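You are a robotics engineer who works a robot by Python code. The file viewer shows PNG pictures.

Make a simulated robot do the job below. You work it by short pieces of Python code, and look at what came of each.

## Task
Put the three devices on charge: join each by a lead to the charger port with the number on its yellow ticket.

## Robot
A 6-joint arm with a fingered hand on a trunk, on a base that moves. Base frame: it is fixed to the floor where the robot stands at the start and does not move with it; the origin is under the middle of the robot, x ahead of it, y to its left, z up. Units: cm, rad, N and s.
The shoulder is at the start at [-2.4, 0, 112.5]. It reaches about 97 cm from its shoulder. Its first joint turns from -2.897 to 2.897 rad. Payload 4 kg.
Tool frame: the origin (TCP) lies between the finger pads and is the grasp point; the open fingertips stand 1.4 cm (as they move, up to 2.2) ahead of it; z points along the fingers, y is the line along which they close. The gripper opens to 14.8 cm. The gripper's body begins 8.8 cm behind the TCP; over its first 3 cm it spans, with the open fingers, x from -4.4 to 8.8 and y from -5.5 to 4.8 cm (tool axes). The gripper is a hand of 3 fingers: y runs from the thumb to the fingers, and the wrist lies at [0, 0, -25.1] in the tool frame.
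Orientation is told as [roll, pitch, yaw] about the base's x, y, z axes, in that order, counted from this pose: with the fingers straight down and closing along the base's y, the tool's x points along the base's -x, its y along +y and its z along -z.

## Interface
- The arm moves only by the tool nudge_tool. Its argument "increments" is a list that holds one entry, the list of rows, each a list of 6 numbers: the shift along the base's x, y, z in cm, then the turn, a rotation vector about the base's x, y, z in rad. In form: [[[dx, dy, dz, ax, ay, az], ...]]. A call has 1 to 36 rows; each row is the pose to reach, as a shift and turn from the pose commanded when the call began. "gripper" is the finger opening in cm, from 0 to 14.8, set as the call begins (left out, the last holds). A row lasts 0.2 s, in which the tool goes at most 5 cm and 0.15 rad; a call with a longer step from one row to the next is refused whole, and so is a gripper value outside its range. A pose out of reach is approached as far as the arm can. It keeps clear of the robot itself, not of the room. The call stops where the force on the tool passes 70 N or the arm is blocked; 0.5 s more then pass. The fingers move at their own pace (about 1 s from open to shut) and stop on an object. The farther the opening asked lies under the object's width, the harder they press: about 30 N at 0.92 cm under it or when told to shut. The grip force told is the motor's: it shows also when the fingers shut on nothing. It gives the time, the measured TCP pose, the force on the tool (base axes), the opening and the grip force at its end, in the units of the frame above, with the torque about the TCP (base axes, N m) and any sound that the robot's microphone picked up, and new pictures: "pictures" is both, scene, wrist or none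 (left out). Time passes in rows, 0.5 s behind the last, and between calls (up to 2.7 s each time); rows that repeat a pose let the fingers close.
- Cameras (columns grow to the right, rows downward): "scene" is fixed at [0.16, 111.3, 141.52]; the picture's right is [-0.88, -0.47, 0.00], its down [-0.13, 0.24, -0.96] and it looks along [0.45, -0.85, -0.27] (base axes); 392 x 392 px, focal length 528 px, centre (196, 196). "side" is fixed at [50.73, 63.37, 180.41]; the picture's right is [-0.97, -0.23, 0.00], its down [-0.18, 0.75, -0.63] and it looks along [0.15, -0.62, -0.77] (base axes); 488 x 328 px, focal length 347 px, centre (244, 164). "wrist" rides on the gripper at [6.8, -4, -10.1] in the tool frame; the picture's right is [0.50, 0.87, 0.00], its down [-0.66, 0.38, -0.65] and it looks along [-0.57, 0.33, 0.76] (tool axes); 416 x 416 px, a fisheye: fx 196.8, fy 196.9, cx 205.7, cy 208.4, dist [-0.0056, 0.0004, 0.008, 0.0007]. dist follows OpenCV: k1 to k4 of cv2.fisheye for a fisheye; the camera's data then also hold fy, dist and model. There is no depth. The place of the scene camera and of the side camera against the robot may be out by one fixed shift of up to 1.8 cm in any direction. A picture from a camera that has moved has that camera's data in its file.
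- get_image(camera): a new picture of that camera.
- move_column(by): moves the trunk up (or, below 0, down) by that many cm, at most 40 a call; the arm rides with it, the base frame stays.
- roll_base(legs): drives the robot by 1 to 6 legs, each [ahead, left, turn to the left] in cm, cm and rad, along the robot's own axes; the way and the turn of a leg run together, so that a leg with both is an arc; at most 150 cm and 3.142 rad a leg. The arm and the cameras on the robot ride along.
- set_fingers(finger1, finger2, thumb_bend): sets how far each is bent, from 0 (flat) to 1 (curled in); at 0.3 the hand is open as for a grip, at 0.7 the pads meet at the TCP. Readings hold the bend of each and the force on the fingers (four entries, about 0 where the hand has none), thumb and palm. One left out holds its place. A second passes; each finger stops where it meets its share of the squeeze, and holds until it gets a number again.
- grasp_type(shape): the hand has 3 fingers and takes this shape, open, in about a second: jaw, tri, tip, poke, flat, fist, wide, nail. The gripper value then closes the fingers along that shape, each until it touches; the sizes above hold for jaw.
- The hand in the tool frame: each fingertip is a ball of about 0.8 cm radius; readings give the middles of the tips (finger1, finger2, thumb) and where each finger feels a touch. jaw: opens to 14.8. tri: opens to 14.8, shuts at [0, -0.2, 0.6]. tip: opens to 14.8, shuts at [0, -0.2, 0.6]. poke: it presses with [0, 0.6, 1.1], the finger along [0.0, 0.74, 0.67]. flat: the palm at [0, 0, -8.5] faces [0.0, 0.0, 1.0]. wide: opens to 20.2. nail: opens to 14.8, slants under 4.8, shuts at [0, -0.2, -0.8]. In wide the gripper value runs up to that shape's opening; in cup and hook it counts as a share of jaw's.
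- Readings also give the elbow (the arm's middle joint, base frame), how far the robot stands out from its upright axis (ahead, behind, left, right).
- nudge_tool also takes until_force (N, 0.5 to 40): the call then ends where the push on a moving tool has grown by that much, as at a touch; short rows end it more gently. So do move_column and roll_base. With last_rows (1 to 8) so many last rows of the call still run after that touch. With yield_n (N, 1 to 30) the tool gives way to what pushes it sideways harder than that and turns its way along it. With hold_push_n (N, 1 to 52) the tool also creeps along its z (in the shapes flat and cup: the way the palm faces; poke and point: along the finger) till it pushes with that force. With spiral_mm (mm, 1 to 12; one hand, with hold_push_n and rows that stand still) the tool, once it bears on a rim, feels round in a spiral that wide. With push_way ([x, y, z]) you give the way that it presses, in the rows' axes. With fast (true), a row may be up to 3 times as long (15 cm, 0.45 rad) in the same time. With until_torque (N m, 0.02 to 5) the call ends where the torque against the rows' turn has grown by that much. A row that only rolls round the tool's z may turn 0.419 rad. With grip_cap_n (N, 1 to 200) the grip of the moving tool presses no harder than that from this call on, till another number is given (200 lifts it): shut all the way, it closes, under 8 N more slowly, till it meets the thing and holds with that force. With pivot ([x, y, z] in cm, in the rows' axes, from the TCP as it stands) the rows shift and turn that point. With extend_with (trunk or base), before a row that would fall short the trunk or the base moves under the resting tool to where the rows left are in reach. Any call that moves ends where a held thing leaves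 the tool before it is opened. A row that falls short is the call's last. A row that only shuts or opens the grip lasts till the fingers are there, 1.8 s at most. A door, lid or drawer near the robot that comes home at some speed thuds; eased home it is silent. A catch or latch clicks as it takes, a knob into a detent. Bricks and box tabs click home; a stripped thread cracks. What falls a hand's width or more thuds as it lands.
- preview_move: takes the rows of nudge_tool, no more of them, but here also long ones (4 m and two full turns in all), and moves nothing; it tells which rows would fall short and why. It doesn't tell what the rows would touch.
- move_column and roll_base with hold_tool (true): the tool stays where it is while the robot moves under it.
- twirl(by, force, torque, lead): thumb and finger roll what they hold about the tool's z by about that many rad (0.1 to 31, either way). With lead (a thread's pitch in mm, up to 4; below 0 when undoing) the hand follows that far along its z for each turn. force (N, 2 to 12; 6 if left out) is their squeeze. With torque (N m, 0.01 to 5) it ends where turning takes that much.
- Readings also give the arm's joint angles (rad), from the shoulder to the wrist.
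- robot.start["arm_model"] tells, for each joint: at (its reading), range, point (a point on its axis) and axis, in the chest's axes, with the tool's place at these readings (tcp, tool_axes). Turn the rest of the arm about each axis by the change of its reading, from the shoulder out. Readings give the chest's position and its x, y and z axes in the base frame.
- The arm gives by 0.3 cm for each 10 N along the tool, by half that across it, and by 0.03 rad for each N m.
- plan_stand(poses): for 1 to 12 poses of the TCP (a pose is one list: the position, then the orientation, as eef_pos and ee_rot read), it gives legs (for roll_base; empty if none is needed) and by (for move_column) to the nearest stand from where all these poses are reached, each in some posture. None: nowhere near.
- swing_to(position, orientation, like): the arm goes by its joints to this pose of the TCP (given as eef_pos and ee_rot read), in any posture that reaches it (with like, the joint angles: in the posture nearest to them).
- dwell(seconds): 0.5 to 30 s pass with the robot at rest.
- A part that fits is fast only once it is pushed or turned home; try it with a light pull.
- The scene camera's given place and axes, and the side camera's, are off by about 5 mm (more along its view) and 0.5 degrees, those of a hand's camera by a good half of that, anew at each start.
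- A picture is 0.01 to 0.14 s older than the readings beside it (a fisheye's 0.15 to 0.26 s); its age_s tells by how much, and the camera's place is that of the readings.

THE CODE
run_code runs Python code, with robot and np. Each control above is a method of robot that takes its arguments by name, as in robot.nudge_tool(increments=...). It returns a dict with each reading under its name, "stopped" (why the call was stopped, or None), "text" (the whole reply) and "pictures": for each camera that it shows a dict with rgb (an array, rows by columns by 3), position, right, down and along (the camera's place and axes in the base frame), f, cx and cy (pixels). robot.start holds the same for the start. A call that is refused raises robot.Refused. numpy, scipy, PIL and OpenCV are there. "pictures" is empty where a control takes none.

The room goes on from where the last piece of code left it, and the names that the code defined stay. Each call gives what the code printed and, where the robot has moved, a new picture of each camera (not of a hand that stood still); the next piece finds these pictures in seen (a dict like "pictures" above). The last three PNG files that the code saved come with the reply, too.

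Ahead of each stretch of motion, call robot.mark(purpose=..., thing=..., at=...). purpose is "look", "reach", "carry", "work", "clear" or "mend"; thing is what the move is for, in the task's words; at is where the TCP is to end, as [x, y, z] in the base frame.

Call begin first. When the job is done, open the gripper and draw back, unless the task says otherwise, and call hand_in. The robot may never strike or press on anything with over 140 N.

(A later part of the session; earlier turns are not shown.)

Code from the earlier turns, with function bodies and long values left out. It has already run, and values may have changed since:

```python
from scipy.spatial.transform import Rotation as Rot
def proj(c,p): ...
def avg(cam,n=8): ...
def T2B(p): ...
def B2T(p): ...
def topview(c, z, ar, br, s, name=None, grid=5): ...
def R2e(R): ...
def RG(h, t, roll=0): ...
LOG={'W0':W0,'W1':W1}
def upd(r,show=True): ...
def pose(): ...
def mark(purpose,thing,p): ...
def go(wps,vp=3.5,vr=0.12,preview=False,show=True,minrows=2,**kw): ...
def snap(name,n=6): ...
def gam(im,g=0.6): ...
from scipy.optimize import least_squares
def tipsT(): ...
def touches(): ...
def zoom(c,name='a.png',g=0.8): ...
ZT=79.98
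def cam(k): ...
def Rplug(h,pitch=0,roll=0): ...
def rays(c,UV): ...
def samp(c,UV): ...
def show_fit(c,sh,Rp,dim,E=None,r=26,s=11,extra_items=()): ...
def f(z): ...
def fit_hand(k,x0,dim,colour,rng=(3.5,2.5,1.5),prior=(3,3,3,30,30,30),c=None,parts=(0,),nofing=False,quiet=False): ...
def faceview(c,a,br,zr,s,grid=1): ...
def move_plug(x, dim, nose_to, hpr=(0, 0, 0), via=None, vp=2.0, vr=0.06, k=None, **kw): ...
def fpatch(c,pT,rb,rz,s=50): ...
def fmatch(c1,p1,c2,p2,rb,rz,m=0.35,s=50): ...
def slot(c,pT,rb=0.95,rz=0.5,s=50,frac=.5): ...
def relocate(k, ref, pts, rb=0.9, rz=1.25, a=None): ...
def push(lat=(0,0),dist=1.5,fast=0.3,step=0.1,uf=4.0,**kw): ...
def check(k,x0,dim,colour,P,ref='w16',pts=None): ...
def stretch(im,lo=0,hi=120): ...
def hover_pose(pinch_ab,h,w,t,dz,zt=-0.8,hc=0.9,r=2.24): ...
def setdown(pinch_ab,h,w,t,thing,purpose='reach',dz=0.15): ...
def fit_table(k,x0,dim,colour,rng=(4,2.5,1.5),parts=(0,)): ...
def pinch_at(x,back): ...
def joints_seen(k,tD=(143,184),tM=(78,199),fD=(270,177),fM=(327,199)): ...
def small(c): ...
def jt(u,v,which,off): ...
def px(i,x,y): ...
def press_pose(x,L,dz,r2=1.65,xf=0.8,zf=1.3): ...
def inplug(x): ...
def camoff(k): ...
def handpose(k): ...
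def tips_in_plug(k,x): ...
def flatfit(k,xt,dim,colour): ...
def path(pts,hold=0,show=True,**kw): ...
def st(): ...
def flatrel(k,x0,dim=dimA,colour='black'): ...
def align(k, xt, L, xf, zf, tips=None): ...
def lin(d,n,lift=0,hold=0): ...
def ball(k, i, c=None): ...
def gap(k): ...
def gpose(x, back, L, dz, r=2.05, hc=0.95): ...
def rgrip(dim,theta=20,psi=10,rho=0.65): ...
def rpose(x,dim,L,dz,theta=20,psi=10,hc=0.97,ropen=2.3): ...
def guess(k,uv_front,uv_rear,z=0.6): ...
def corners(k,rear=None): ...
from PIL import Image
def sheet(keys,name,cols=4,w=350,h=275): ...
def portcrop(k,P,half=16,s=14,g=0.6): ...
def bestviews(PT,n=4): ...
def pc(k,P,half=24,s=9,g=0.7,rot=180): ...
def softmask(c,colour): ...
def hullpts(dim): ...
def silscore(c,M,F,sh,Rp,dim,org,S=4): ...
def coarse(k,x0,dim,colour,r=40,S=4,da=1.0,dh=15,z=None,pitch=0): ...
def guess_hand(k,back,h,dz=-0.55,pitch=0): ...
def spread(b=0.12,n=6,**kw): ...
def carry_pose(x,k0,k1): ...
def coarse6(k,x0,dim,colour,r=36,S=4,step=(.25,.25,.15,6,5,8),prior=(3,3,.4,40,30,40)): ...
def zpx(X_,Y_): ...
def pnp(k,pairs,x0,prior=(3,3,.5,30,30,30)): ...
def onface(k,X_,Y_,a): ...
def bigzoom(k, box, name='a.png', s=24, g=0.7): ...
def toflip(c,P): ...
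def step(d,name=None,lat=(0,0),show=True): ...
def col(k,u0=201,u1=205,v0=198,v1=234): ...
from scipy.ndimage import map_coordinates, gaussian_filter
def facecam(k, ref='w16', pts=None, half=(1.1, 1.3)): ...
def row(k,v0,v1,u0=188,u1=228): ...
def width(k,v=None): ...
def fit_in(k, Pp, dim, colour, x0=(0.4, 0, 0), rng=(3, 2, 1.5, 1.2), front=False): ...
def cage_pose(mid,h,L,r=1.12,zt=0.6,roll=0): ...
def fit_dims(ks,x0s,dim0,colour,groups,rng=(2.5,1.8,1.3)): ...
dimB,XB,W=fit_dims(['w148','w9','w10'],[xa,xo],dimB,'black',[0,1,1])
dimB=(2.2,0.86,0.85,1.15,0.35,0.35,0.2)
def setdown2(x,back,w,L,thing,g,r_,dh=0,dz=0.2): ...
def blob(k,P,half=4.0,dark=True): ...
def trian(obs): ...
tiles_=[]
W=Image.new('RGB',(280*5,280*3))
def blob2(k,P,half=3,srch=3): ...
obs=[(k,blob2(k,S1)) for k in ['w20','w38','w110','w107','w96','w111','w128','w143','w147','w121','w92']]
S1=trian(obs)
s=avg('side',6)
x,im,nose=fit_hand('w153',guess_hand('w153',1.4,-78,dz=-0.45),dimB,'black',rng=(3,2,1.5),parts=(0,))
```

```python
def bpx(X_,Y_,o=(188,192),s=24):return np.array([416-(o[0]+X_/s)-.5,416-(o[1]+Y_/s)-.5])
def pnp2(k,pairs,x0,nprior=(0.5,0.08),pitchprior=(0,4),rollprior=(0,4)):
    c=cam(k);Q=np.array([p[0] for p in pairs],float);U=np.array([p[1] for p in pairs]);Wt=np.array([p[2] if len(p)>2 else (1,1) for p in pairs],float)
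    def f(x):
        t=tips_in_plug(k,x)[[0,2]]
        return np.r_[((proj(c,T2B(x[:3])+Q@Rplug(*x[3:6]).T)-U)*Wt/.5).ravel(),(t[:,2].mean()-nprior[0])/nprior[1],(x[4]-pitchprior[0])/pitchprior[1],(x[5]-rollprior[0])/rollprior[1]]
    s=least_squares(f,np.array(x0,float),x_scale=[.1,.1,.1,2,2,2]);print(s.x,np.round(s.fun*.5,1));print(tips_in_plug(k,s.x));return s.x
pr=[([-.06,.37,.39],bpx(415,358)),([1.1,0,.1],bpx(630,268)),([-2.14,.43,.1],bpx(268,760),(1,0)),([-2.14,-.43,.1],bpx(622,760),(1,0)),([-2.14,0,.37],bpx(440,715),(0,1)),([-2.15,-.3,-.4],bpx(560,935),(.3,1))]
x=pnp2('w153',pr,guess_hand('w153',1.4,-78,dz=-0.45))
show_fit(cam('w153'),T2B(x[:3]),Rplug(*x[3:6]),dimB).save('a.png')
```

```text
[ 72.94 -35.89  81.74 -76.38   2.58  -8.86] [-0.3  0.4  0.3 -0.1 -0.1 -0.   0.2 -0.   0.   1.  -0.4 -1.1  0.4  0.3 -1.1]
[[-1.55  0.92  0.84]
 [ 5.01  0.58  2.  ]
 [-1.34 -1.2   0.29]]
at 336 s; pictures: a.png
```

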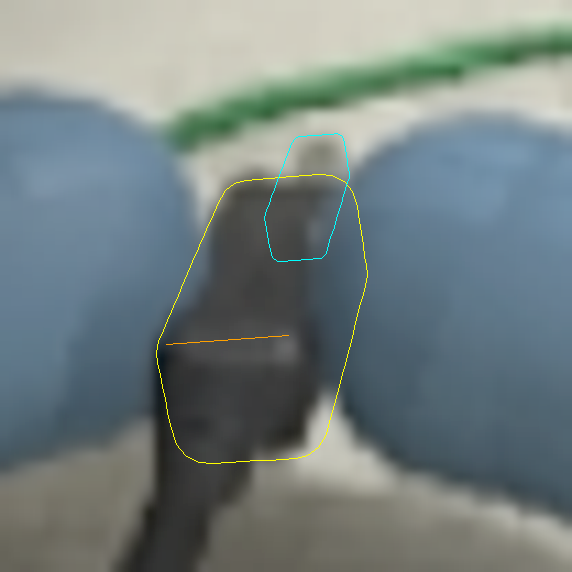

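```python
pr=[([-.06,.37,.39],bpx(415,358)),([1.1,0,.1],bpx(630,268)),([-2.14,.43,.1],bpx(268,760),(1,0)),([-2.1,-.43,-.3],bpx(596,890),(1,0)),([-2.14,0,.37],bpx(440,715),(0,1)),([-2.15,-.3,-.4],bpx(560,935),(0,1))]
x=pnp2('w153',pr,guess_hand('w153',1.4,-78,dz=-0.45),rollprior=(2,1.5))
show_fit(cam('w153'),T2B(x[:3]),Rplug(*x[3:6]),dimB).save('a.png')
xB153=x.copy()
rows,pe=move_plug(x,dimB,[79.3,-2.02,84.3],(0,0,x[5]),via=[[75.5,-3.0,86.0]],vp=2,vr=0.1,k='w153')
p,R=pose();Re=Rot.from_rotvec(rows[-1][3:]).as_matrix()@R
print(B2T(pe),R2e(Re),R2e(RG(8,25)))
```

```text
[ 73.02 -35.99  81.68 -76.74   2.17   0.26] [-0.6  1.1  0.5 -0.4  0.5 -0.  -0.4 -0.   0.   1.2  0.  -1.5  0.8  0.3 -0.6]
[[-1.68  0.98  0.74]
 [ 4.88  0.87  1.99]
 [-1.45 -1.2   0.53]]
[77.34 -2.05 84.46] [ 0.23 -0.37 -0.08] [ 0.23 -0.37 -0.1 ]
at 336 s; pictures: a.png
```

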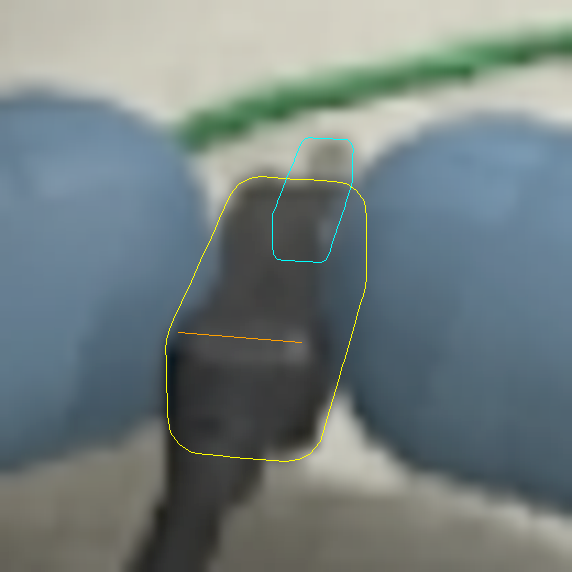

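```python
p,R=pose();pe=T2B([77.34,-2.05,84.5]);Re=RG(8.5,27)
w=[(p+T2B([-0.3,0.8,3.0]),RG(-66,27)),(T2B([70.5,-26,88.5]),RG(-45,27)),(T2B([69.5,-14,89.5]),RG(-15,27)),(T2B([73,-3.5,87]),RG(7,27)),(pe,Re)]
go(w,vp=2.0,vr=0.1,preview=True)
mark('carry','black lead, barrel plug',pe)
r=go(w,vp=2.0,vr=0.1);st()
c=snap('w154',8);zoom(c,'a.png');bigzoom('w154',(188,180,232,236),'b.png',s=20)
```

```text
23 every row is in reach
fingertips at the last pose, as now bent (base frame): [[72.7, 23.9, 85.2], [78.8, 25.8, 86.7], [73.5, 22.0, 85.0]]
t 340.8 stop None TCP_T [77.42 -2.11 84.66] rot [0.249, -0.404, -0.094] F_T [ 0.19 -0.07 -0.3 ] tq [0.0, -0.01, 0.0]
   bend [0.72, 0.41, 0.63] ff [4.1, 0.0, 0.1, 0.1, 4.3, 0.0] tips [[1.0, 0.86, -0.79], [-5.32, 3.05, 0.76], [-0.03, -1.21, -0.68]] gf 4.1 q [-0.227, 0.34, 0.0, 1.653, -0.164, 0.469, -0.862]
    {'touch': [[0.8, 0.23, -0.45], None, [0.45, -0.62, -0.25]], "joints allow a turn about the tool's z of": [3.84, -2.094]}
   dist 2.31 r [1.32 6.13 1.21] n0 [-0.2  -0.63  0.34] n2 [0.48 0.59 0.43]
at 341 s; pictures: scene, wrist, side, a.png, b.png
```

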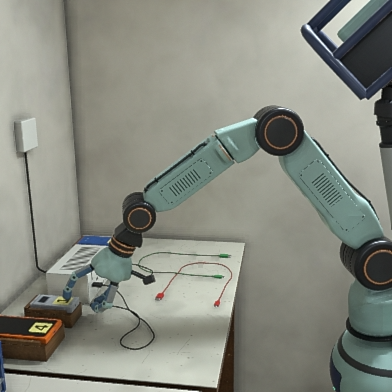

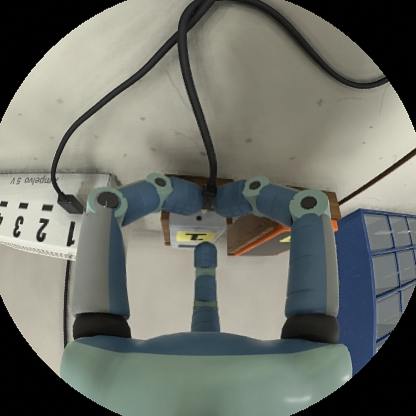

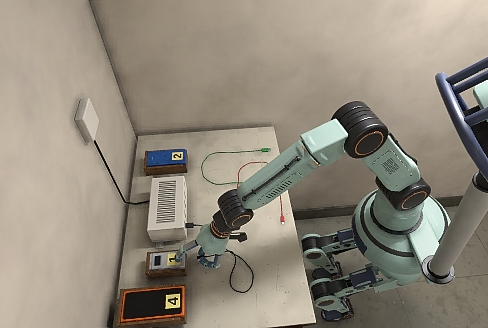

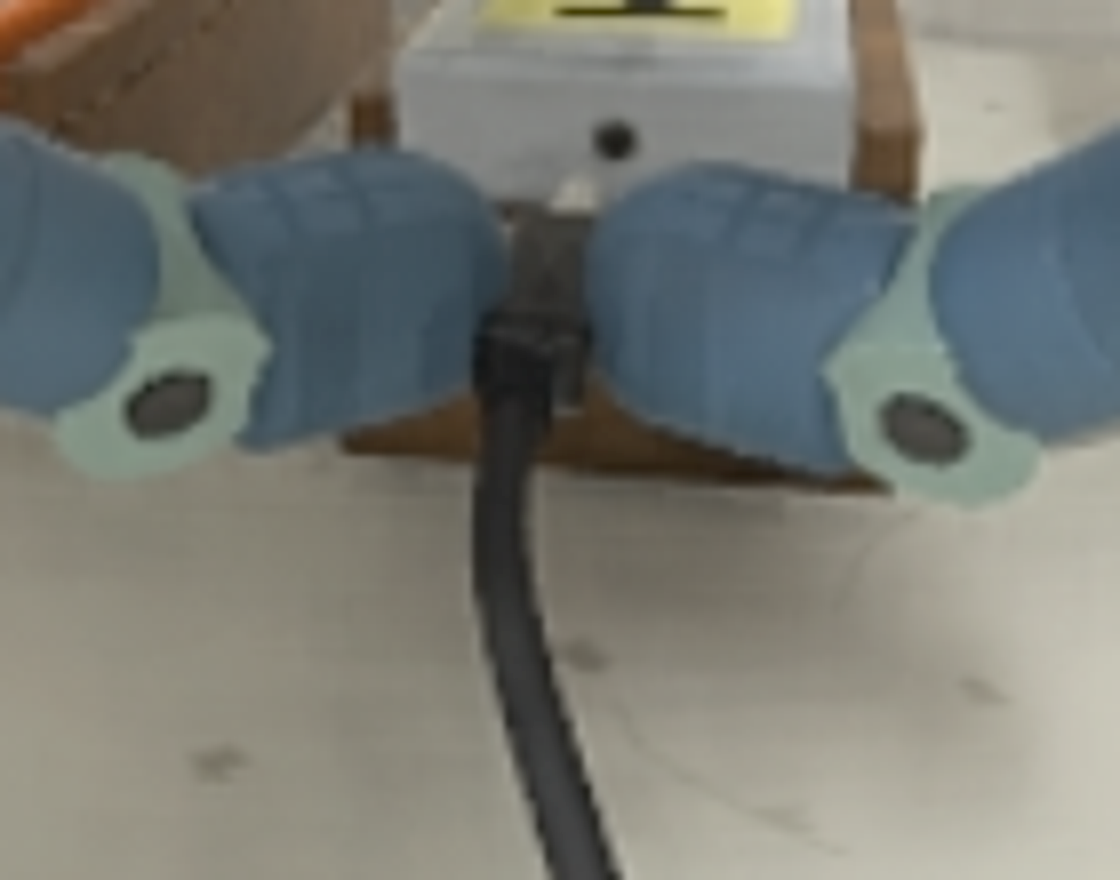

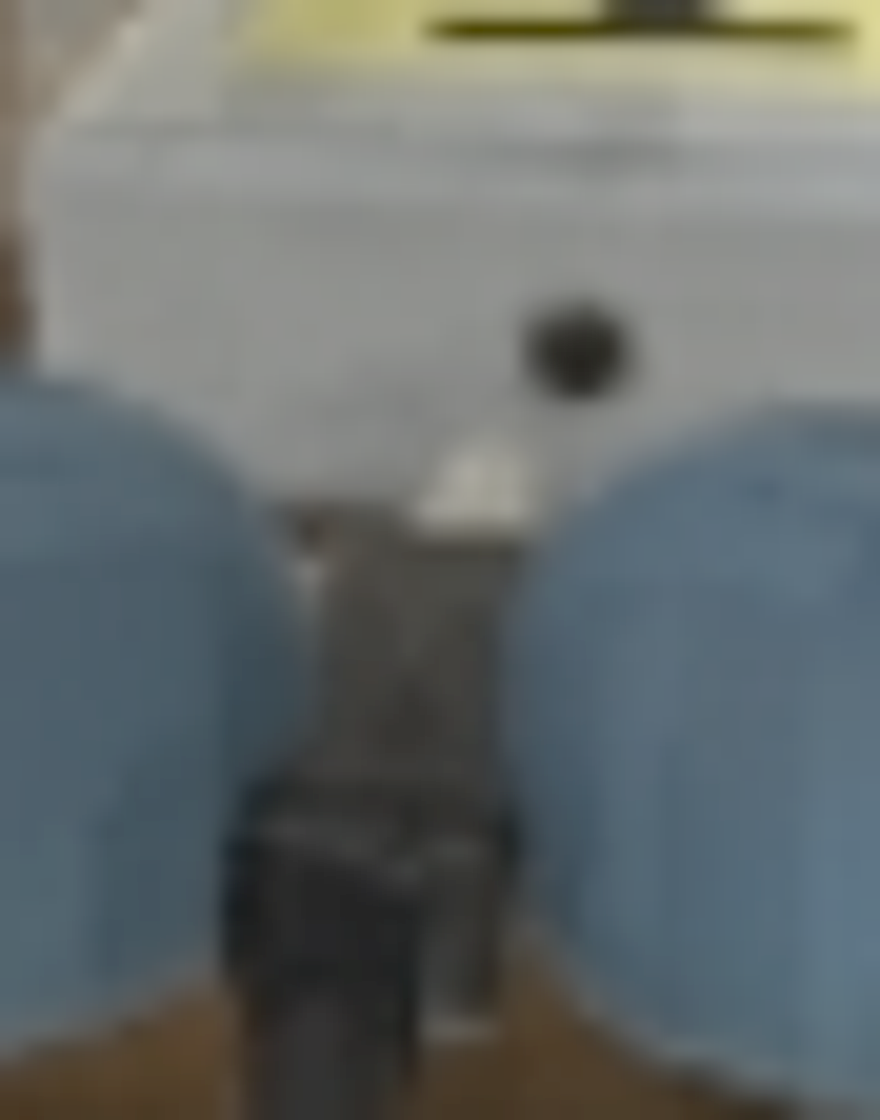

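```python
def backp(k,u,a):
    c=cam(k);d=B2T(rays(c,np.array([u]))[0]);o=B2T(c['position']);return o+d*(a-o[0])/d[0]
bp=lambda X_,Y_:bpx(X_,Y_,(188,180),20)
us=blob2('w154',S1,half=4);print(us,bp(578,350));Sm=backp('w154',us,S1[0]);print('socket',Sm)
pr=[([-.06,.37,.39],bp(338,535),(.5,1)),([1.12,0,.13],bp(488,440)),([-.0,0,.4],bp(478,535),(0,1)),([.55,0,.17],bp(478,520),(1,0)),([-2.14,.43,.1],bp(222,900),(1,0)),([-2.1,-.43,-.3],bp(503,1000),(1,0)),([-2.14,0,.37],bp(400,835),(0,1)),([-2.15,-.3,-.4],bp(470,1030),(0,1))]
x=pnp2('w154',pr,carry_pose(xB153,'w153','w154'),rollprior=(1,1.5))
nose=B2T(T2B(x[:3])+Rplug(*x[3:6])[:,0]*dimB[3]);print('nose',nose,'socket-nose',Sm-nose)
show_fit(cam('w154'),T2B(x[:3]),Rplug(*x[3:6]),dimB).save('a.png')
```

```text
[198.6  217.72] [198.6 218. ]
socket [81.57 -1.91 84.29]
[78.15 -1.9  84.48  1.55  2.58  0.  ] [-0.1  0.8 -0.1 -1.   0.   1.   0.3  0.   0.2  0.  -0.3 -0.   0.   0.7  0.  -1.3  0.8  0.3 -0.3]
[[-1.66  1.09  0.71]
 [ 5.06  0.63  2.02]
 [-1.47 -1.21  0.54]]
nose [79.3  -1.86 84.53] socket-nose [ 2.27 -0.05 -0.24]
at 341 s; pictures: a.png
```

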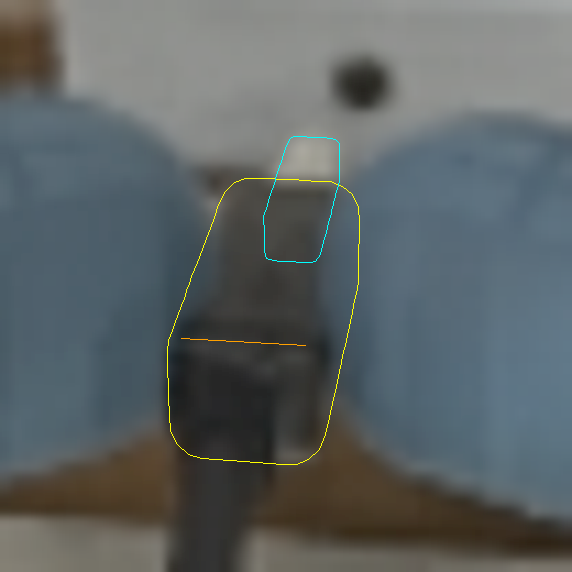

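```python
rows,pe=move_plug(x,dimB,Sm-[0.5,0,0],(0,x[4],x[5]),vp=0.6,vr=0.03,k='w154')
mark('carry','black lead, barrel plug',pe)
r=upd(robot.nudge_tool(increments=[rows]));st();print(tipsT())
c=snap('w155',8);bigzoom('w155',(188,180,232,236),'b.png',s=20)
x155=carry_pose(x,'w154','w155');print(x155,B2T(T2B(x155[:3])+Rplug(*x155[3:6])[:,0]*dimB[3]))
F=LOG['w155']['rgb'][::-1,::-1].astype(float).mean(2);print(np.arange(206,221));print(F[196:210,206:221].astype(int))
```

```text
t 342.0 stop None TCP_T [79.12 -2.13 84.3 ] rot [0.248, -0.403, -0.117] F_T [ 0.44 -0.26  0.3 ] tq [-0.01, 0.0, 0.01]
   bend [0.72, 0.41, 0.63] ff [4.2, 0.2, 0.1, 0.0, 4.3, 0.0] tips [[1.0, 0.86, -0.79], [-5.32, 3.05, 0.76], [-0.03, -1.21, -0.68]] gf 4.1 q [-0.223, 0.382, 0.0, 1.583, -0.171, 0.499, -0.84]
    {'touch': [[0.86, 0.31, -0.41], None, [0.37, -0.59, -0.26]], "joints allow a turn about the tool's z of": [3.84, -2.094]}
   dist 2.31 r [1.32 6.13 1.21] n0 [-0.14 -0.55  0.38] n2 [0.4  0.62 0.42]
[[78.22 -0.99 84.81]
 [84.89 -1.42 86.4 ]
 [78.43 -3.29 84.64]]
[79.79 -2.11 84.27  0.16  2.44  0.15] [80.94 -2.11 84.32]
[206 207 208 209 210 211 212 213 214 215 216 217 218 219 220]
[[ 92  92  91  91  87  84  85  86  91  93  92  90  89  88  87]
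 [ 87  85  85  89  88  86  85  88  91  91  87  86  86  88  89]
 [ 80  78  78  85  87  86  82  85  88  86  82  81  81  87  91]
 [ 76  76  77  83  84  81  75  72  75  77  79  80  78  85  91]
 [ 73  75  78  79  71  56  41  36  43  58  76  82  76  79  84]
 [ 74  76  79  72  52  42  53  39  27  38  62  76  76  77  80]
 [ 76  78  79  70  65  69  82  70  47  38  50  73  78  79  79]
 [ 75  77  79  74  95 112 109 104  76  54  48  78  78  80  79]
 [ 72  74  77  86 103 113 109 105  63  48  62  87  77  72  72]
 [ 62  62  74  95 105 107 105 103  79  66  68  74  70  70  70]
 [ 50  48  55  67  69  69  69  69  68  68  69  69  69  70  72]
 [ 40  38  38  38  38  38  38  39  52  63  67  68  70  71  72]
 [ 38  39  39  39  39  39  40  40  53  62  66  68  70  72  72]
 [ 37  40  40  40  40  40  41  42  55  64  66  66  65  67  70]]
at 342 s; pictures: scene, wrist, side, b.png
```

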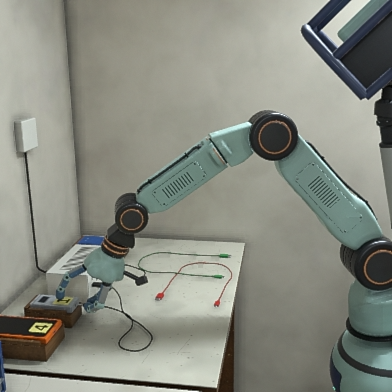

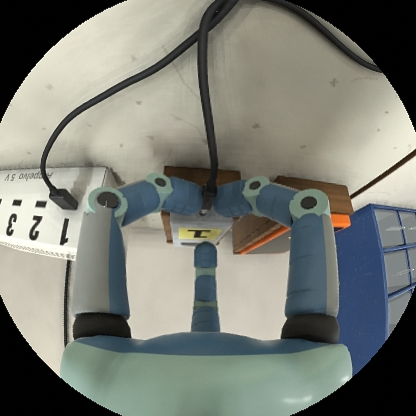

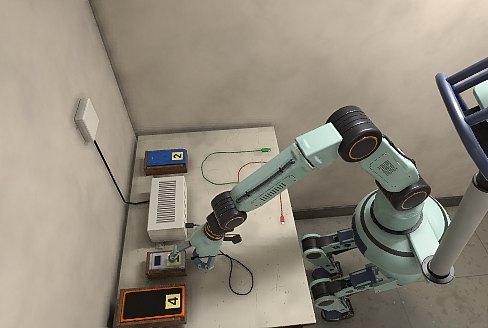

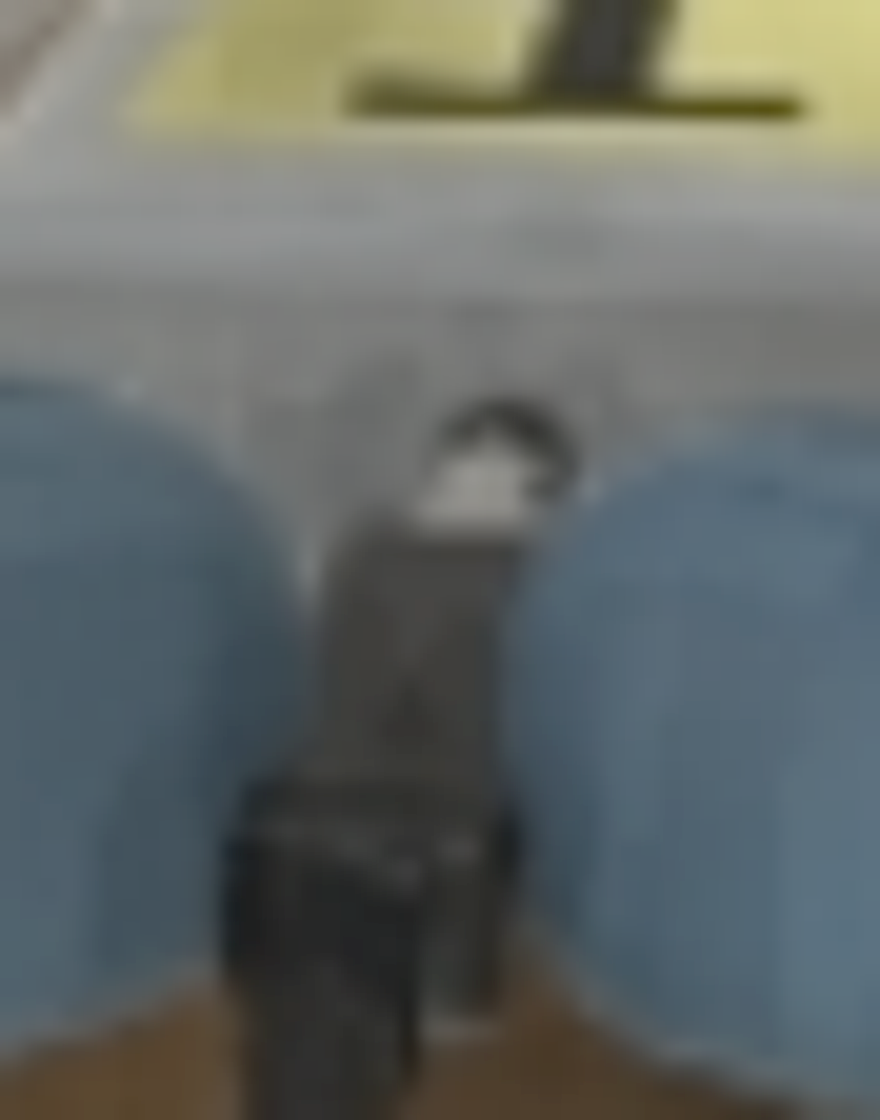

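```python
uf=lambda u,v:np.array([415-u,415-v],float)
Sm2=backp('w155',uf(212.9,202.8),S1[0]);print(Sm2)
c=cam('w155');sh,Rp=T2B(x155[:3]),Rplug(*x155[3:6])
print([toflip(c,sh+Rp@q).round(2) for q in ([1.15,0,0],[1.12,0,.13],[1.0,0,.175],[0,0,.42])])
for a in (80.7,80.9,81.1,81.3):print(a,backp('w155',uf(211.8,201.4),a))
# pin length from the side views on the table
for k,xx in (('w9',XB[1]),('w10',XB[1]),('w4',XB[1])):
    cc=cam(k);sh,Rp=T2B([xx[0],xx[1],ZT+.42]),Rplug(xx[2])
    ss=np.arange(-.4,1.8,.1);print(k,[int(samp(cc,proj(cc,sh+Rp@np.array([s,0,0]))[None])[0].mean()) for s in ss])
faceview(cam('w155'),S1[0],(-5,1),(82.5,86.5),150,1).save('a.png')
```

```text
[81.57 -2.1  84.17]
[array([212.07, 203.97]), array([212.03, 202.5 ]), array([211.84, 202.57]), array([210.14, 204.97])]
80.7 [80.7  -2.11 84.6 ]
80.9 [80.9  -2.09 84.53]
81.1 [81.1  -2.07 84.46]
81.3 [81.3  -2.04 84.38]
w9 [41, 41, 41, 40, 39, 47, 74, 99, 101, 107, 110, 113, 112, 108, 107, 103, 122, 158, 190, 198, 201, 202]
w10 [35, 35, 35, 34, 33, 30, 58, 89, 99, 97, 103, 102, 103, 103, 105, 106, 111, 113, 118, 125, 126, 130]
w4 [44, 45, 45, 45, 44, 39, 54, 89, 96, 101, 106, 110, 111, 110, 108, 103, 100, 117, 171, 192, 195, 197]
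at 342 s; pictures: a.png
```

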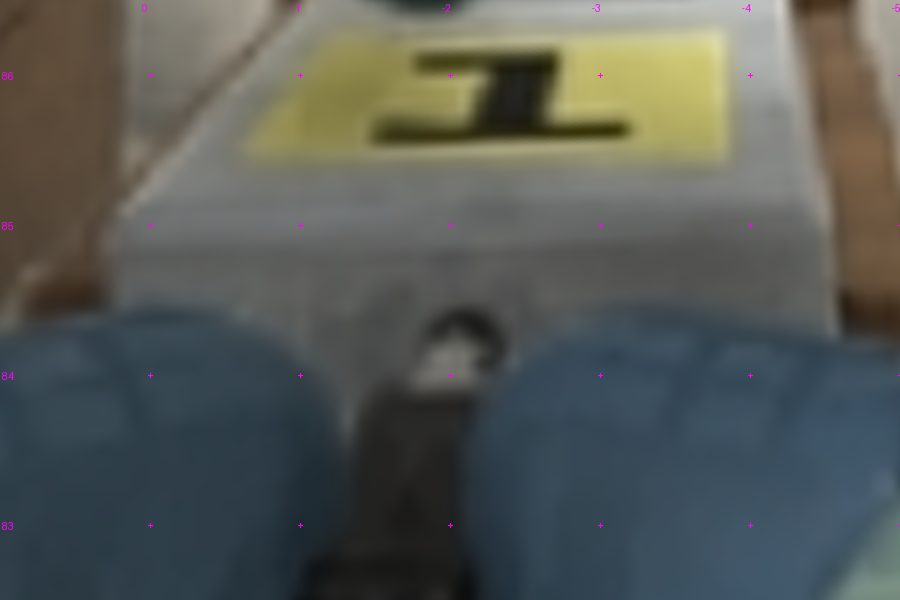

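```python
p0_,R=pose();mark('work','black lead, barrel plug into device 1',p0_+T2B([1.7,0,-0.18]))
r=push(lat=(0.0,-0.18),dist=1.8,fast=0.36,step=0.1,uf=2.5);st()
print('moved',B2T(pose()[0]-p0_))
c=snap('w156',8);bigzoom('w156',(188,180,232,236),'b.png',s=20)
print(B2T(cam('w156')['position']-cam('w155')['position']))
```

```text
t 344.3 stop stopped in row 9: the force on the tool changed by as much as was asked; the commanded pose now lies on the row's line, as far along as the tool got TCP_T [80.02 -2.2  84.19] rot [0.249, -0.403, -0.118] F_T [-0.03  0.22 -0.2 ] tq [0.01, 0.0, -0.01]
   bend [0.72, 0.41, 0.63] ff [4.1, 0.0, 0.0, 0.0, 4.2, 0.0] tips [[0.97, 0.82, -0.68], [-5.32, 3.05, 0.76], [-0.03, -1.21, -0.68]] gf 4.4 q [-0.218, 0.407, 0.0, 1.55, -0.162, 0.508, -0.853]
    {'touch': [[0.79, 0.18, -0.34], None, [0.43, -0.6, -0.31]], "joints allow a turn about the tool's z of": [3.84, -2.094], 'stopped in row 9': "the force on the tool changed by as much as was asked; the commanded pose now lies on the row's line, as far along as the tool got"}
[[79.19 -1.1  84.6 ]
 [85.79 -1.5  86.29]
 [79.34 -3.36 84.53]] [[79.28, -1.74, 84.22], None, [79.33, -2.59, 84.16]]
   dist 2.26 r [1.27 6.13 1.21] n0 [-0.18 -0.64  0.34] n2 [0.46 0.61 0.37]
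moved [ 0.91 -0.07 -0.11]
[ 0.94  0.   -0.22]
at 344 s; pictures: scene, wrist, side, b.png
```

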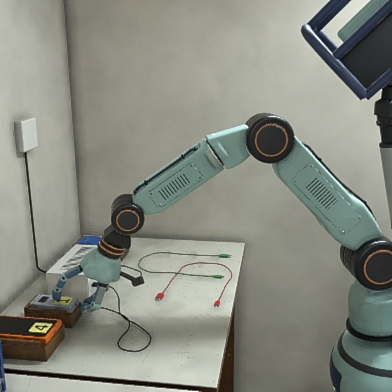

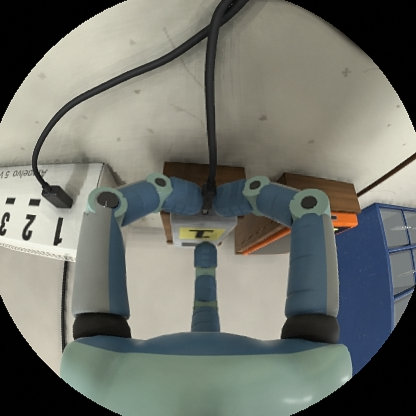

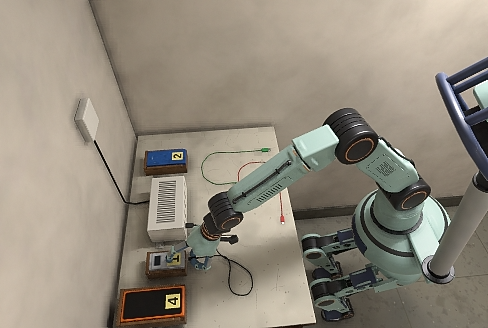

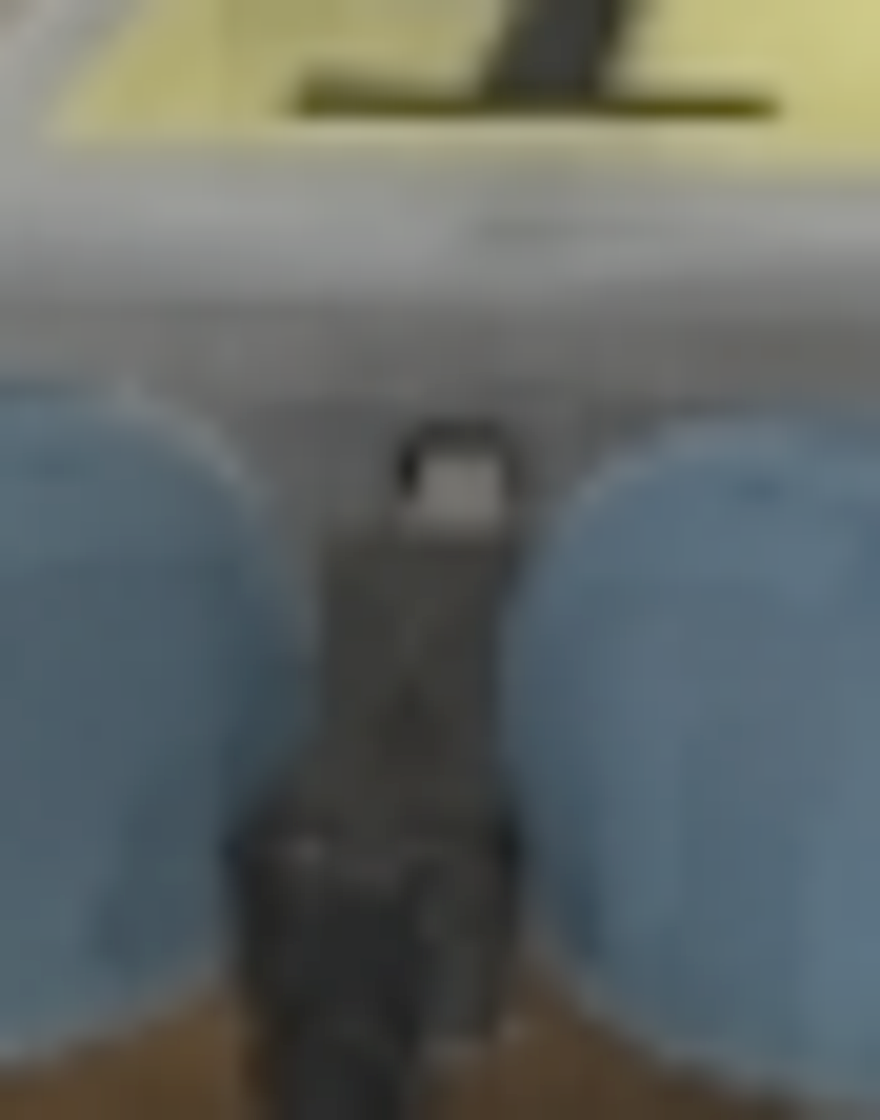

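```python
r=step(0.25,'w157');print(tipsT(),touches())
bigzoom('w157',(188,180,232,236),'b.png',s=20)
for k in ('w155','w156','w157'):print(col(k,210,212,196,236),B2T(cam(k)['position']))
```

```text
t 345.1 None TCP [80.23 -2.27 84.13] F [-3.86 -0.15 -0.6 ] mean [-3.86 -0.15 -0.6 ] ff [4.2, 0.1, 0.1, 0.0, 4.5, 0.0] [0.97, 0.82, -0.68] [-0.03, -1.21, -0.68] []
[[79.4  -1.17 84.54]
 [86.   -1.57 86.22]
 [79.55 -3.43 84.48]] [[79.46, -1.78, 84.12], None, [79.58, -2.7, 84.1]]
[ 86  87  87  82  64  47  68 104 108 106  69  38  40  40  37  35  34  34  34  33  32  31  32  29  27  30  37  27  23  23  24  26  25  25  32  50  38  35  35  36] [67.46 -3.67 89.51]
[72 68 66 63 56 32 42 73 80 76 54 34 34 34 32 31 30 31 31 30 30 30 30 31 28 24 27 27 27 26 26 29 29 29 30 30 42 36 31 30] [68.4  -3.67 89.29]
[74 68 67 66 57 45 44 54 70 77 62 41 31 32 30 29 28 28 28 27 26 26 26 26 27 26 22 29 31 29 28 28 27 28 28 29 28 39 40 32] [68.61 -3.62 89.19]
at 345 s; pictures: scene, wrist, side, b.png
```

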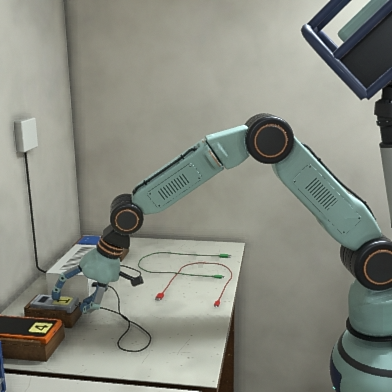

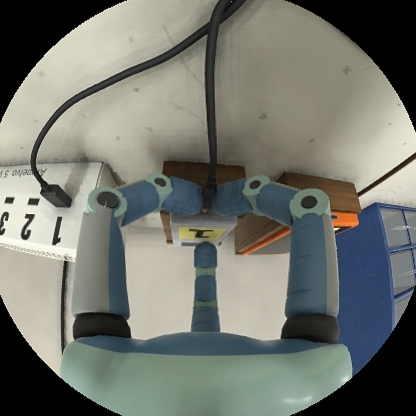

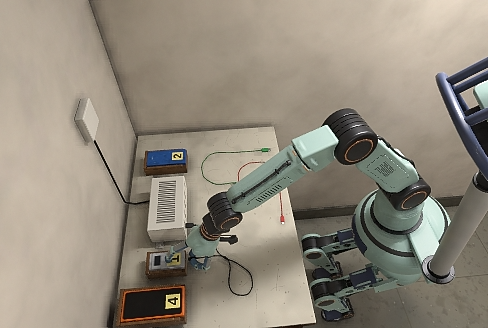

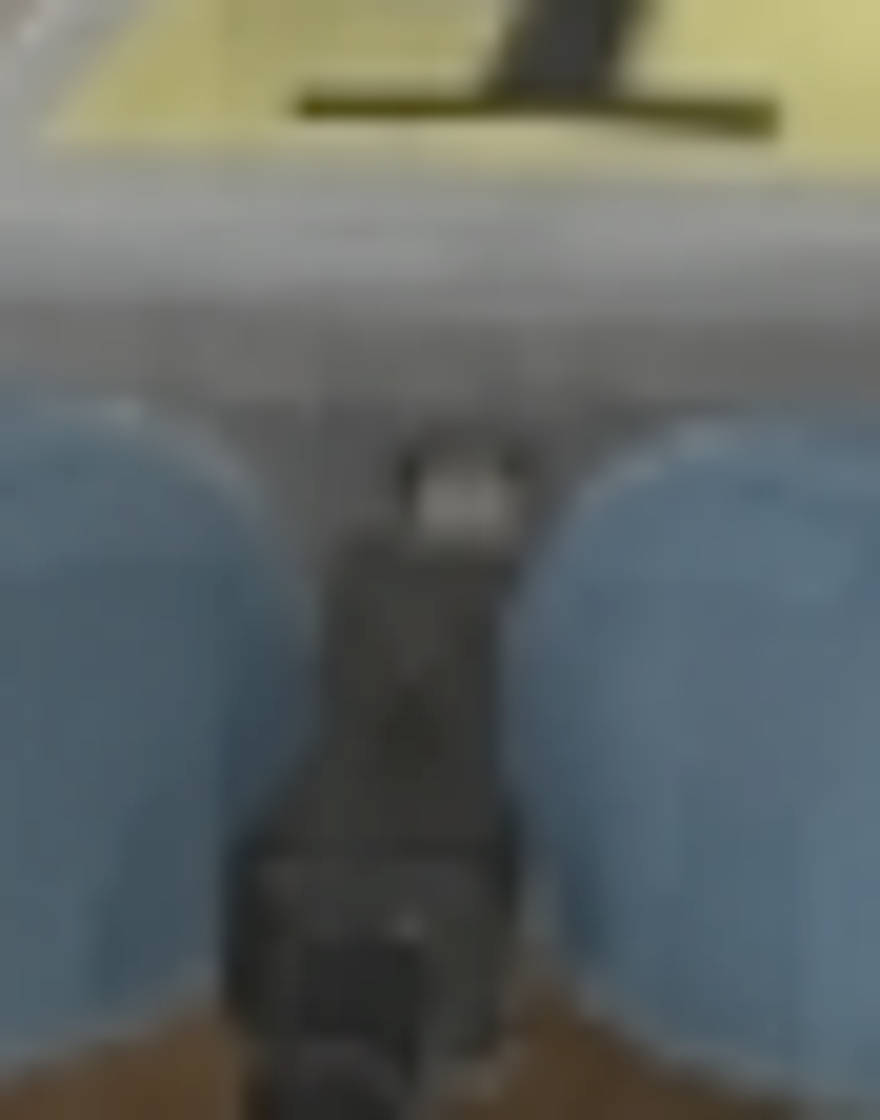

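```python
r=step(-0.3,'w158');print(tipsT(),touches())
for k in ('w157','w158'):print(col(k,210,212,196,236),B2T(cam(k)['position']))
bigzoom('w158',(188,180,232,236),'b.png',s=20)
```

```text
t 345.9 None TCP [79.94 -2.01 84.19] F [ 0.62 -0.96  0.8 ] mean [ 0.62 -0.96  0.8 ] ff [3.9, 0.0, 0.0, 0.0, 4.0, 0.1] [0.97, 0.82, -0.68] [-0.03, -1.21, -0.68] []
[[79.1  -0.91 84.6 ]
 [85.71 -1.3  86.3 ]
 [79.26 -3.17 84.53]] [[79.19, -1.51, 84.34], None, [79.23, -2.42, 84.14]]
[74 68 67 66 57 45 44 54 70 77 62 41 31 32 30 29 28 28 28 27 26 26 26 26 27 26 22 29 31 29 28 28 27 28 28 29 28 39 40 32] [68.61 -3.62 89.19]
[78 72 70 66 60 46 44 54 71 80 64 42 33 33 32 30 29 30 30 29 28 28 26 27 27 26 22 33 33 29 24 24 25 26 26 25 28 50 53 37] [68.44 -3.54 89.39]
at 346 s; pictures: scene, wrist, side, b.png
```

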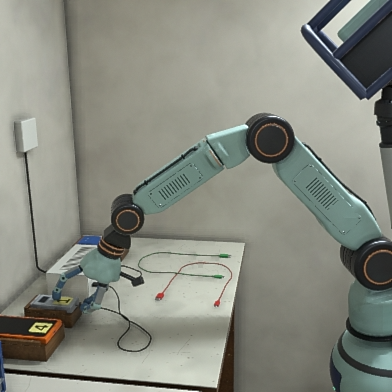

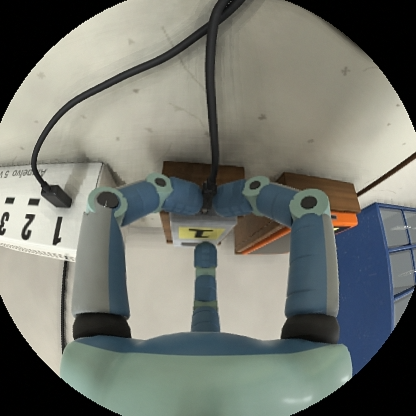

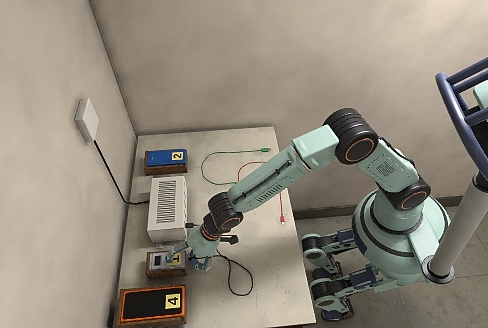

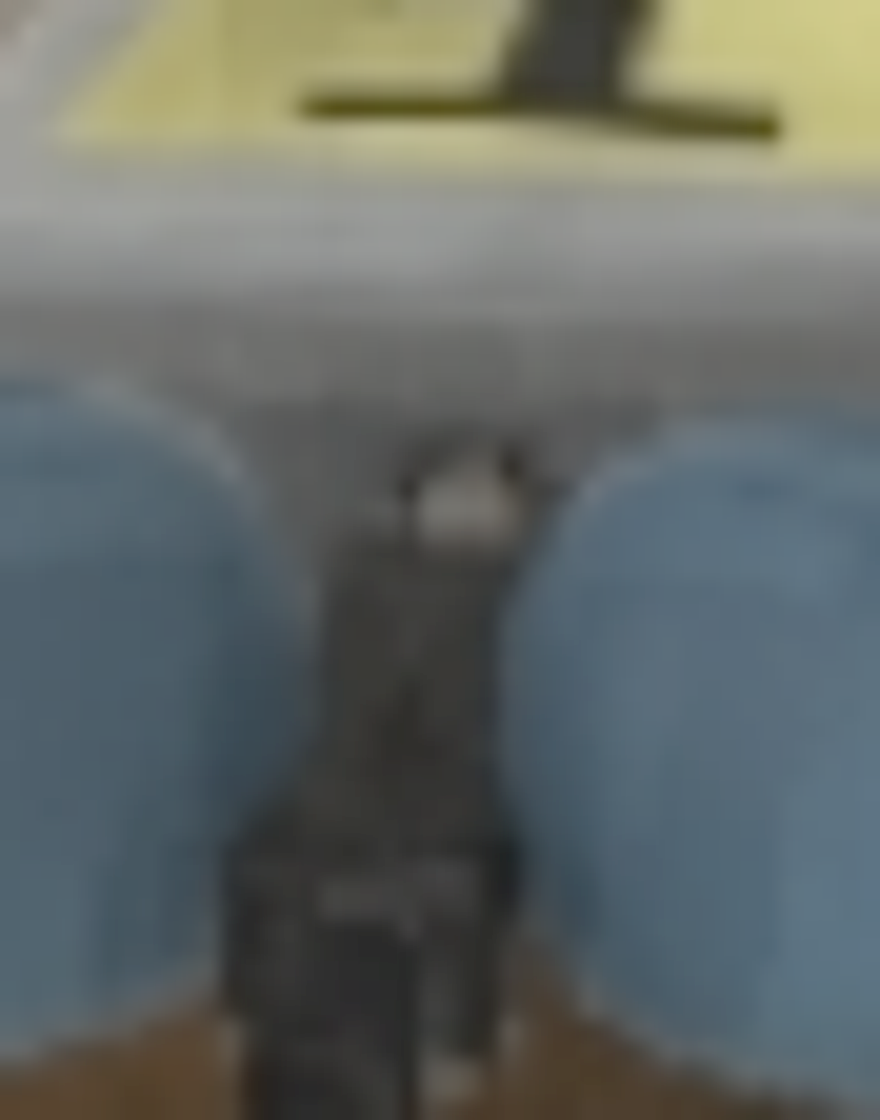

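```python
r=step(-0.2,'w159');print(tipsT(),touches())
for k in ('w157','w158','w159'):print(col(k,210,212,196,236),B2T(cam(k)['position']))
ims=[]
for k in ('w155','w157','w158','w159'):
    im=gam(Image.fromarray(np.ascontiguousarray(LOG[k]['rgb'][::-1,::-1])).crop((170,165,262,257)).resize((644,644),Image.BICUBIC),0.7);ims.append(im)
W=Image.new('RGB',(1288,1288))
for i,im in enumerate(ims):W.paste(im,((i%2)*644,(i//2)*644))
W.save('a.png')
for k in ('w155','w156','w157','w158','w159'):print(k,col(k,216,220,180,192),col(k,222,232,244,260))
```

```text
t 346.6 None TCP [79.89 -2.14 84.22] F [0.04 0.41 0.9 ] mean [0.04 0.41 0.9 ] ff [4.0, 0.1, 0.0, 0.1, 4.1, 0.0] [0.97, 0.82, -0.68] [-0.03, -1.21, -0.68] []
[[79.05 -1.04 84.63]
 [85.65 -1.43 86.33]
 [79.2  -3.3  84.56]] [[79.09, -1.61, 84.28], None, [79.17, -2.61, 84.16]]
[74 68 67 66 57 45 44 54 70 77 62 41 31 32 30 29 28 28 28 27 26 26 26 26 27 26 22 29 31 29 28 28 27 28 28 29 28 39 40 32] [68.61 -3.62 89.19]
[78 72 70 66 60 46 44 54 71 80 64 42 33 33 32 30 29 30 30 29 28 28 26 27 27 26 22 33 33 29 24 24 25 26 26 25 28 50 53 37] [68.44 -3.54 89.39]
[77 72 70 67 61 37 40 64 77 85 66 43 33 34 32 30 29 29 30 30 29 29 27 28 28 26 22 39 38 29 22 23 23 24 24 23 25 49 50 34] [68.28 -3.48 89.25]
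w155 [ 35  34  32  32  28  47 143 129 118 116 114 104] [26 26 24 21 30 46 55 57 64 68 71 75 79 81 85 86]
w156 [ 35  41  46  54  44  41 125 121 113 109 110 103] [28 28 28 27 26 26 24 21 19 48 54 58 63 68 77 81]
w157 [ 31  36  41  48  41  40 108 127 122 112 114 115] [29 28 27 27 27 26 25 24 21 24 48 59 61 66 72 77]
w158 [ 30  35  40  44  41  39  82 129 131 117 119 120] [30 29 29 28 27 27 26 24 21 35 53 60 62 67 74 78]
w159 [ 32  37  41  46  39  47 143 140 126 117 121 117] [29 29 29 28 27 25 21 25 57 62 63 67 72 77 82 85]
at 347 s; pictures: scene, wrist, side, a.png
```

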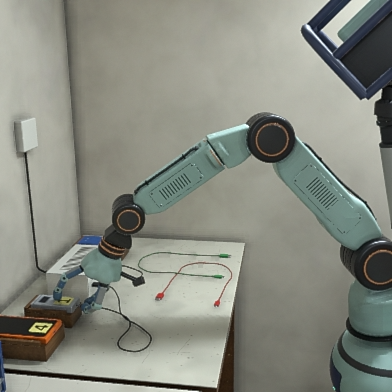

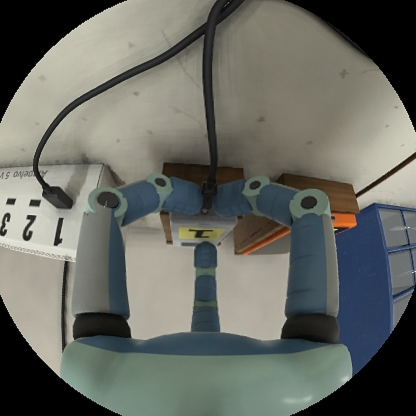

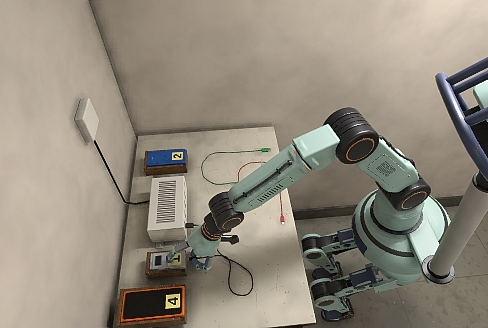

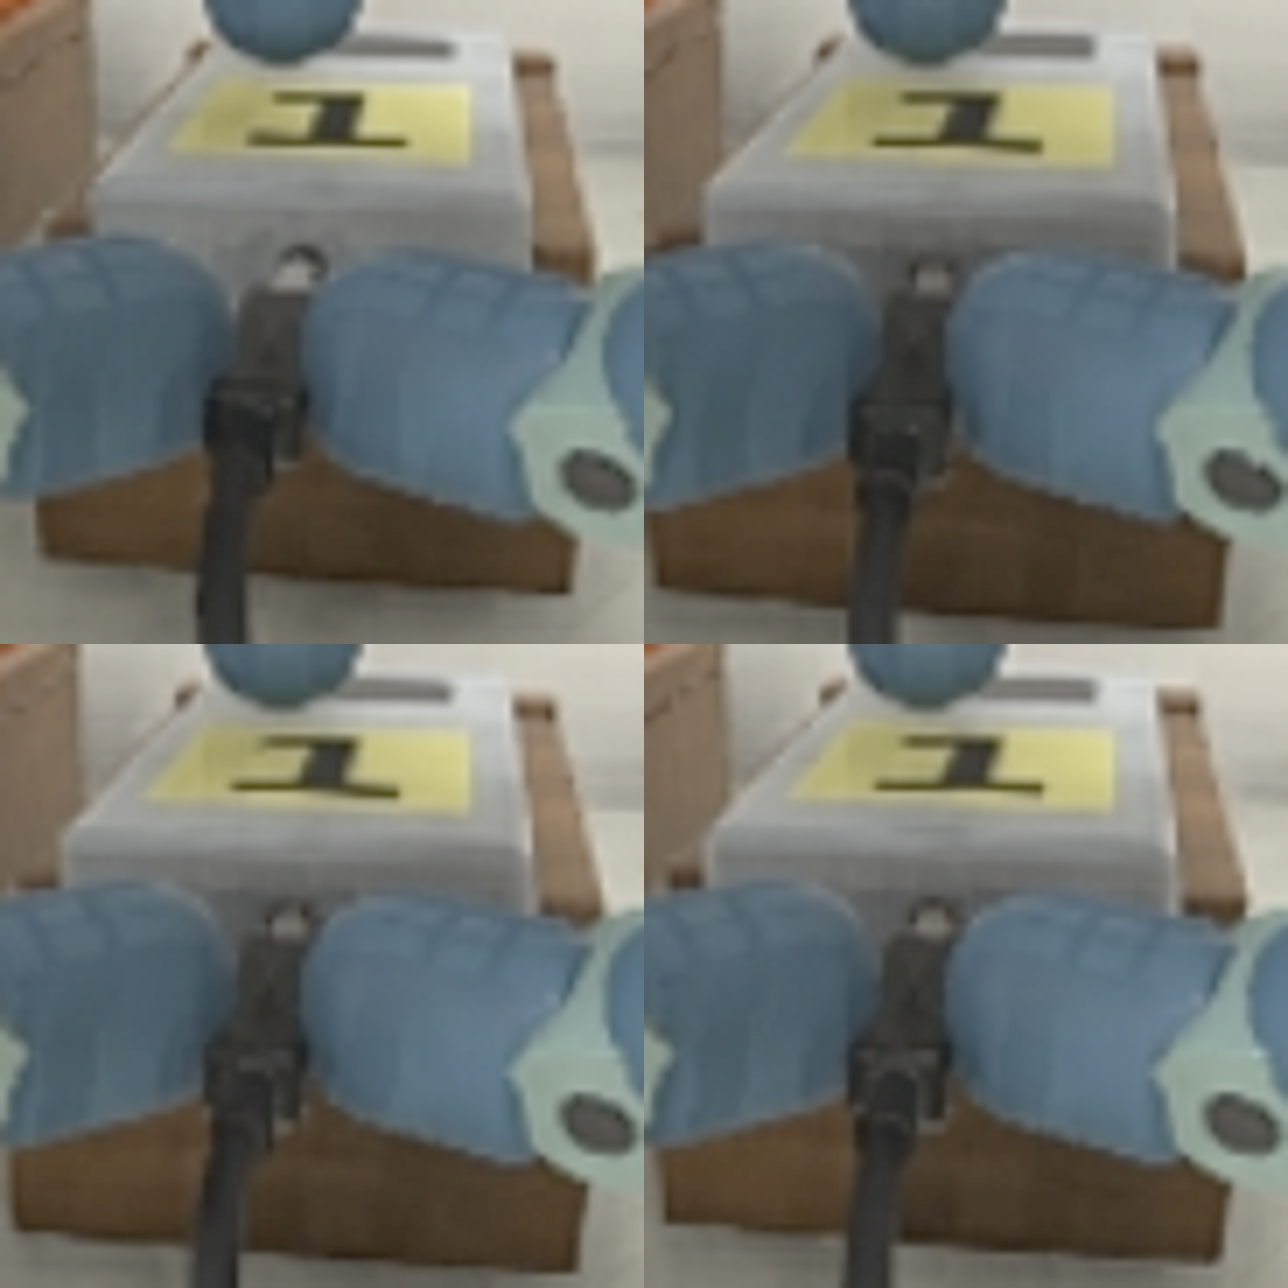

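```python
def shift3(k0,k1,Pts,init=(0,0,0)):
    # translation (T frame) of a set of surface points between two pictures, by brightness matching
    c0,c1=cam(k0),cam(k1)
    G0=gaussian_filter(c0['rgb'].astype(float),(0.7,0.7,0));G1=gaussian_filter(c1['rgb'].astype(float),(0.7,0.7,0))
    def sm(G,c,P):
        u=proj(c,T2B(P));return np.stack([map_coordinates(G[...,j],[u[:,1],u[:,0]],order=3,mode='nearest') for j in range(3)],1)
    A=sm(G0,c0,Pts);ok=~((A[:,2]>A[:,0]*1.2+3));A=A[ok];P=Pts[ok]
    def f(d):
        B=sm(G1,c1,P+d);g=(A*B).sum()/(B*B).sum();return (A-g*B).ravel()/4
    s=least_squares(f,np.array(init,float)+1e-3,loss='soft_l1',diff_step=None,x_scale=.1,jac='3-point');return s.x
def gridp(a,b,z):
    G=np.meshgrid(*[np.atleast_1d(v) for v in (a,b,z)],indexing='ij');return np.stack(G,-1).reshape(-1,3)
dev=np.vstack([gridp(np.arange(81.6,85.5,.12),np.arange(-4.3,0.2,.06),85.0),gridp(81.6,np.arange(-4.7,0.5,.06),np.arange(84.55,85,.06))])
stand=np.vstack([gridp(81.45,np.r_[np.arange(-5.8,-2.6,.06),np.arange(-0.6,1.6,.06)],np.arange(79.7,80.6,.06)),gridp(np.arange(81.5,86,.2),np.arange(-5.9,-5.0,.05),84.15)])
for k in ('w154','w156','w157','w158','w159'):
    a_,b_=shift3('w155',k,dev),shift3('w155',k,stand);print(k,'dev',a_,'stand',b_,'diff',a_-b_)
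```

```text
w154 dev [-0.3   0.16  0.21] stand [-0.19  0.19  0.23] diff [-0.1  -0.03 -0.02]
w156 dev [0.09 0.1  0.05] stand [-0.24  0.11  0.21] diff [ 0.33 -0.02 -0.16]
w157 dev [ 0.12  0.12 -0.04] stand [-0.19  0.16  0.12] diff [ 0.32 -0.04 -0.16]
w158 dev [0.09 0.16 0.09] stand [-0.3   0.18  0.28] diff [ 0.39 -0.02 -0.19]
w159 dev [-0.03  0.23 -0.01] stand [-0.12  0.21  0.09] diff [ 0.08  0.02 -0.09]
at 347 s; pictures: none, as the robot has not moved
```

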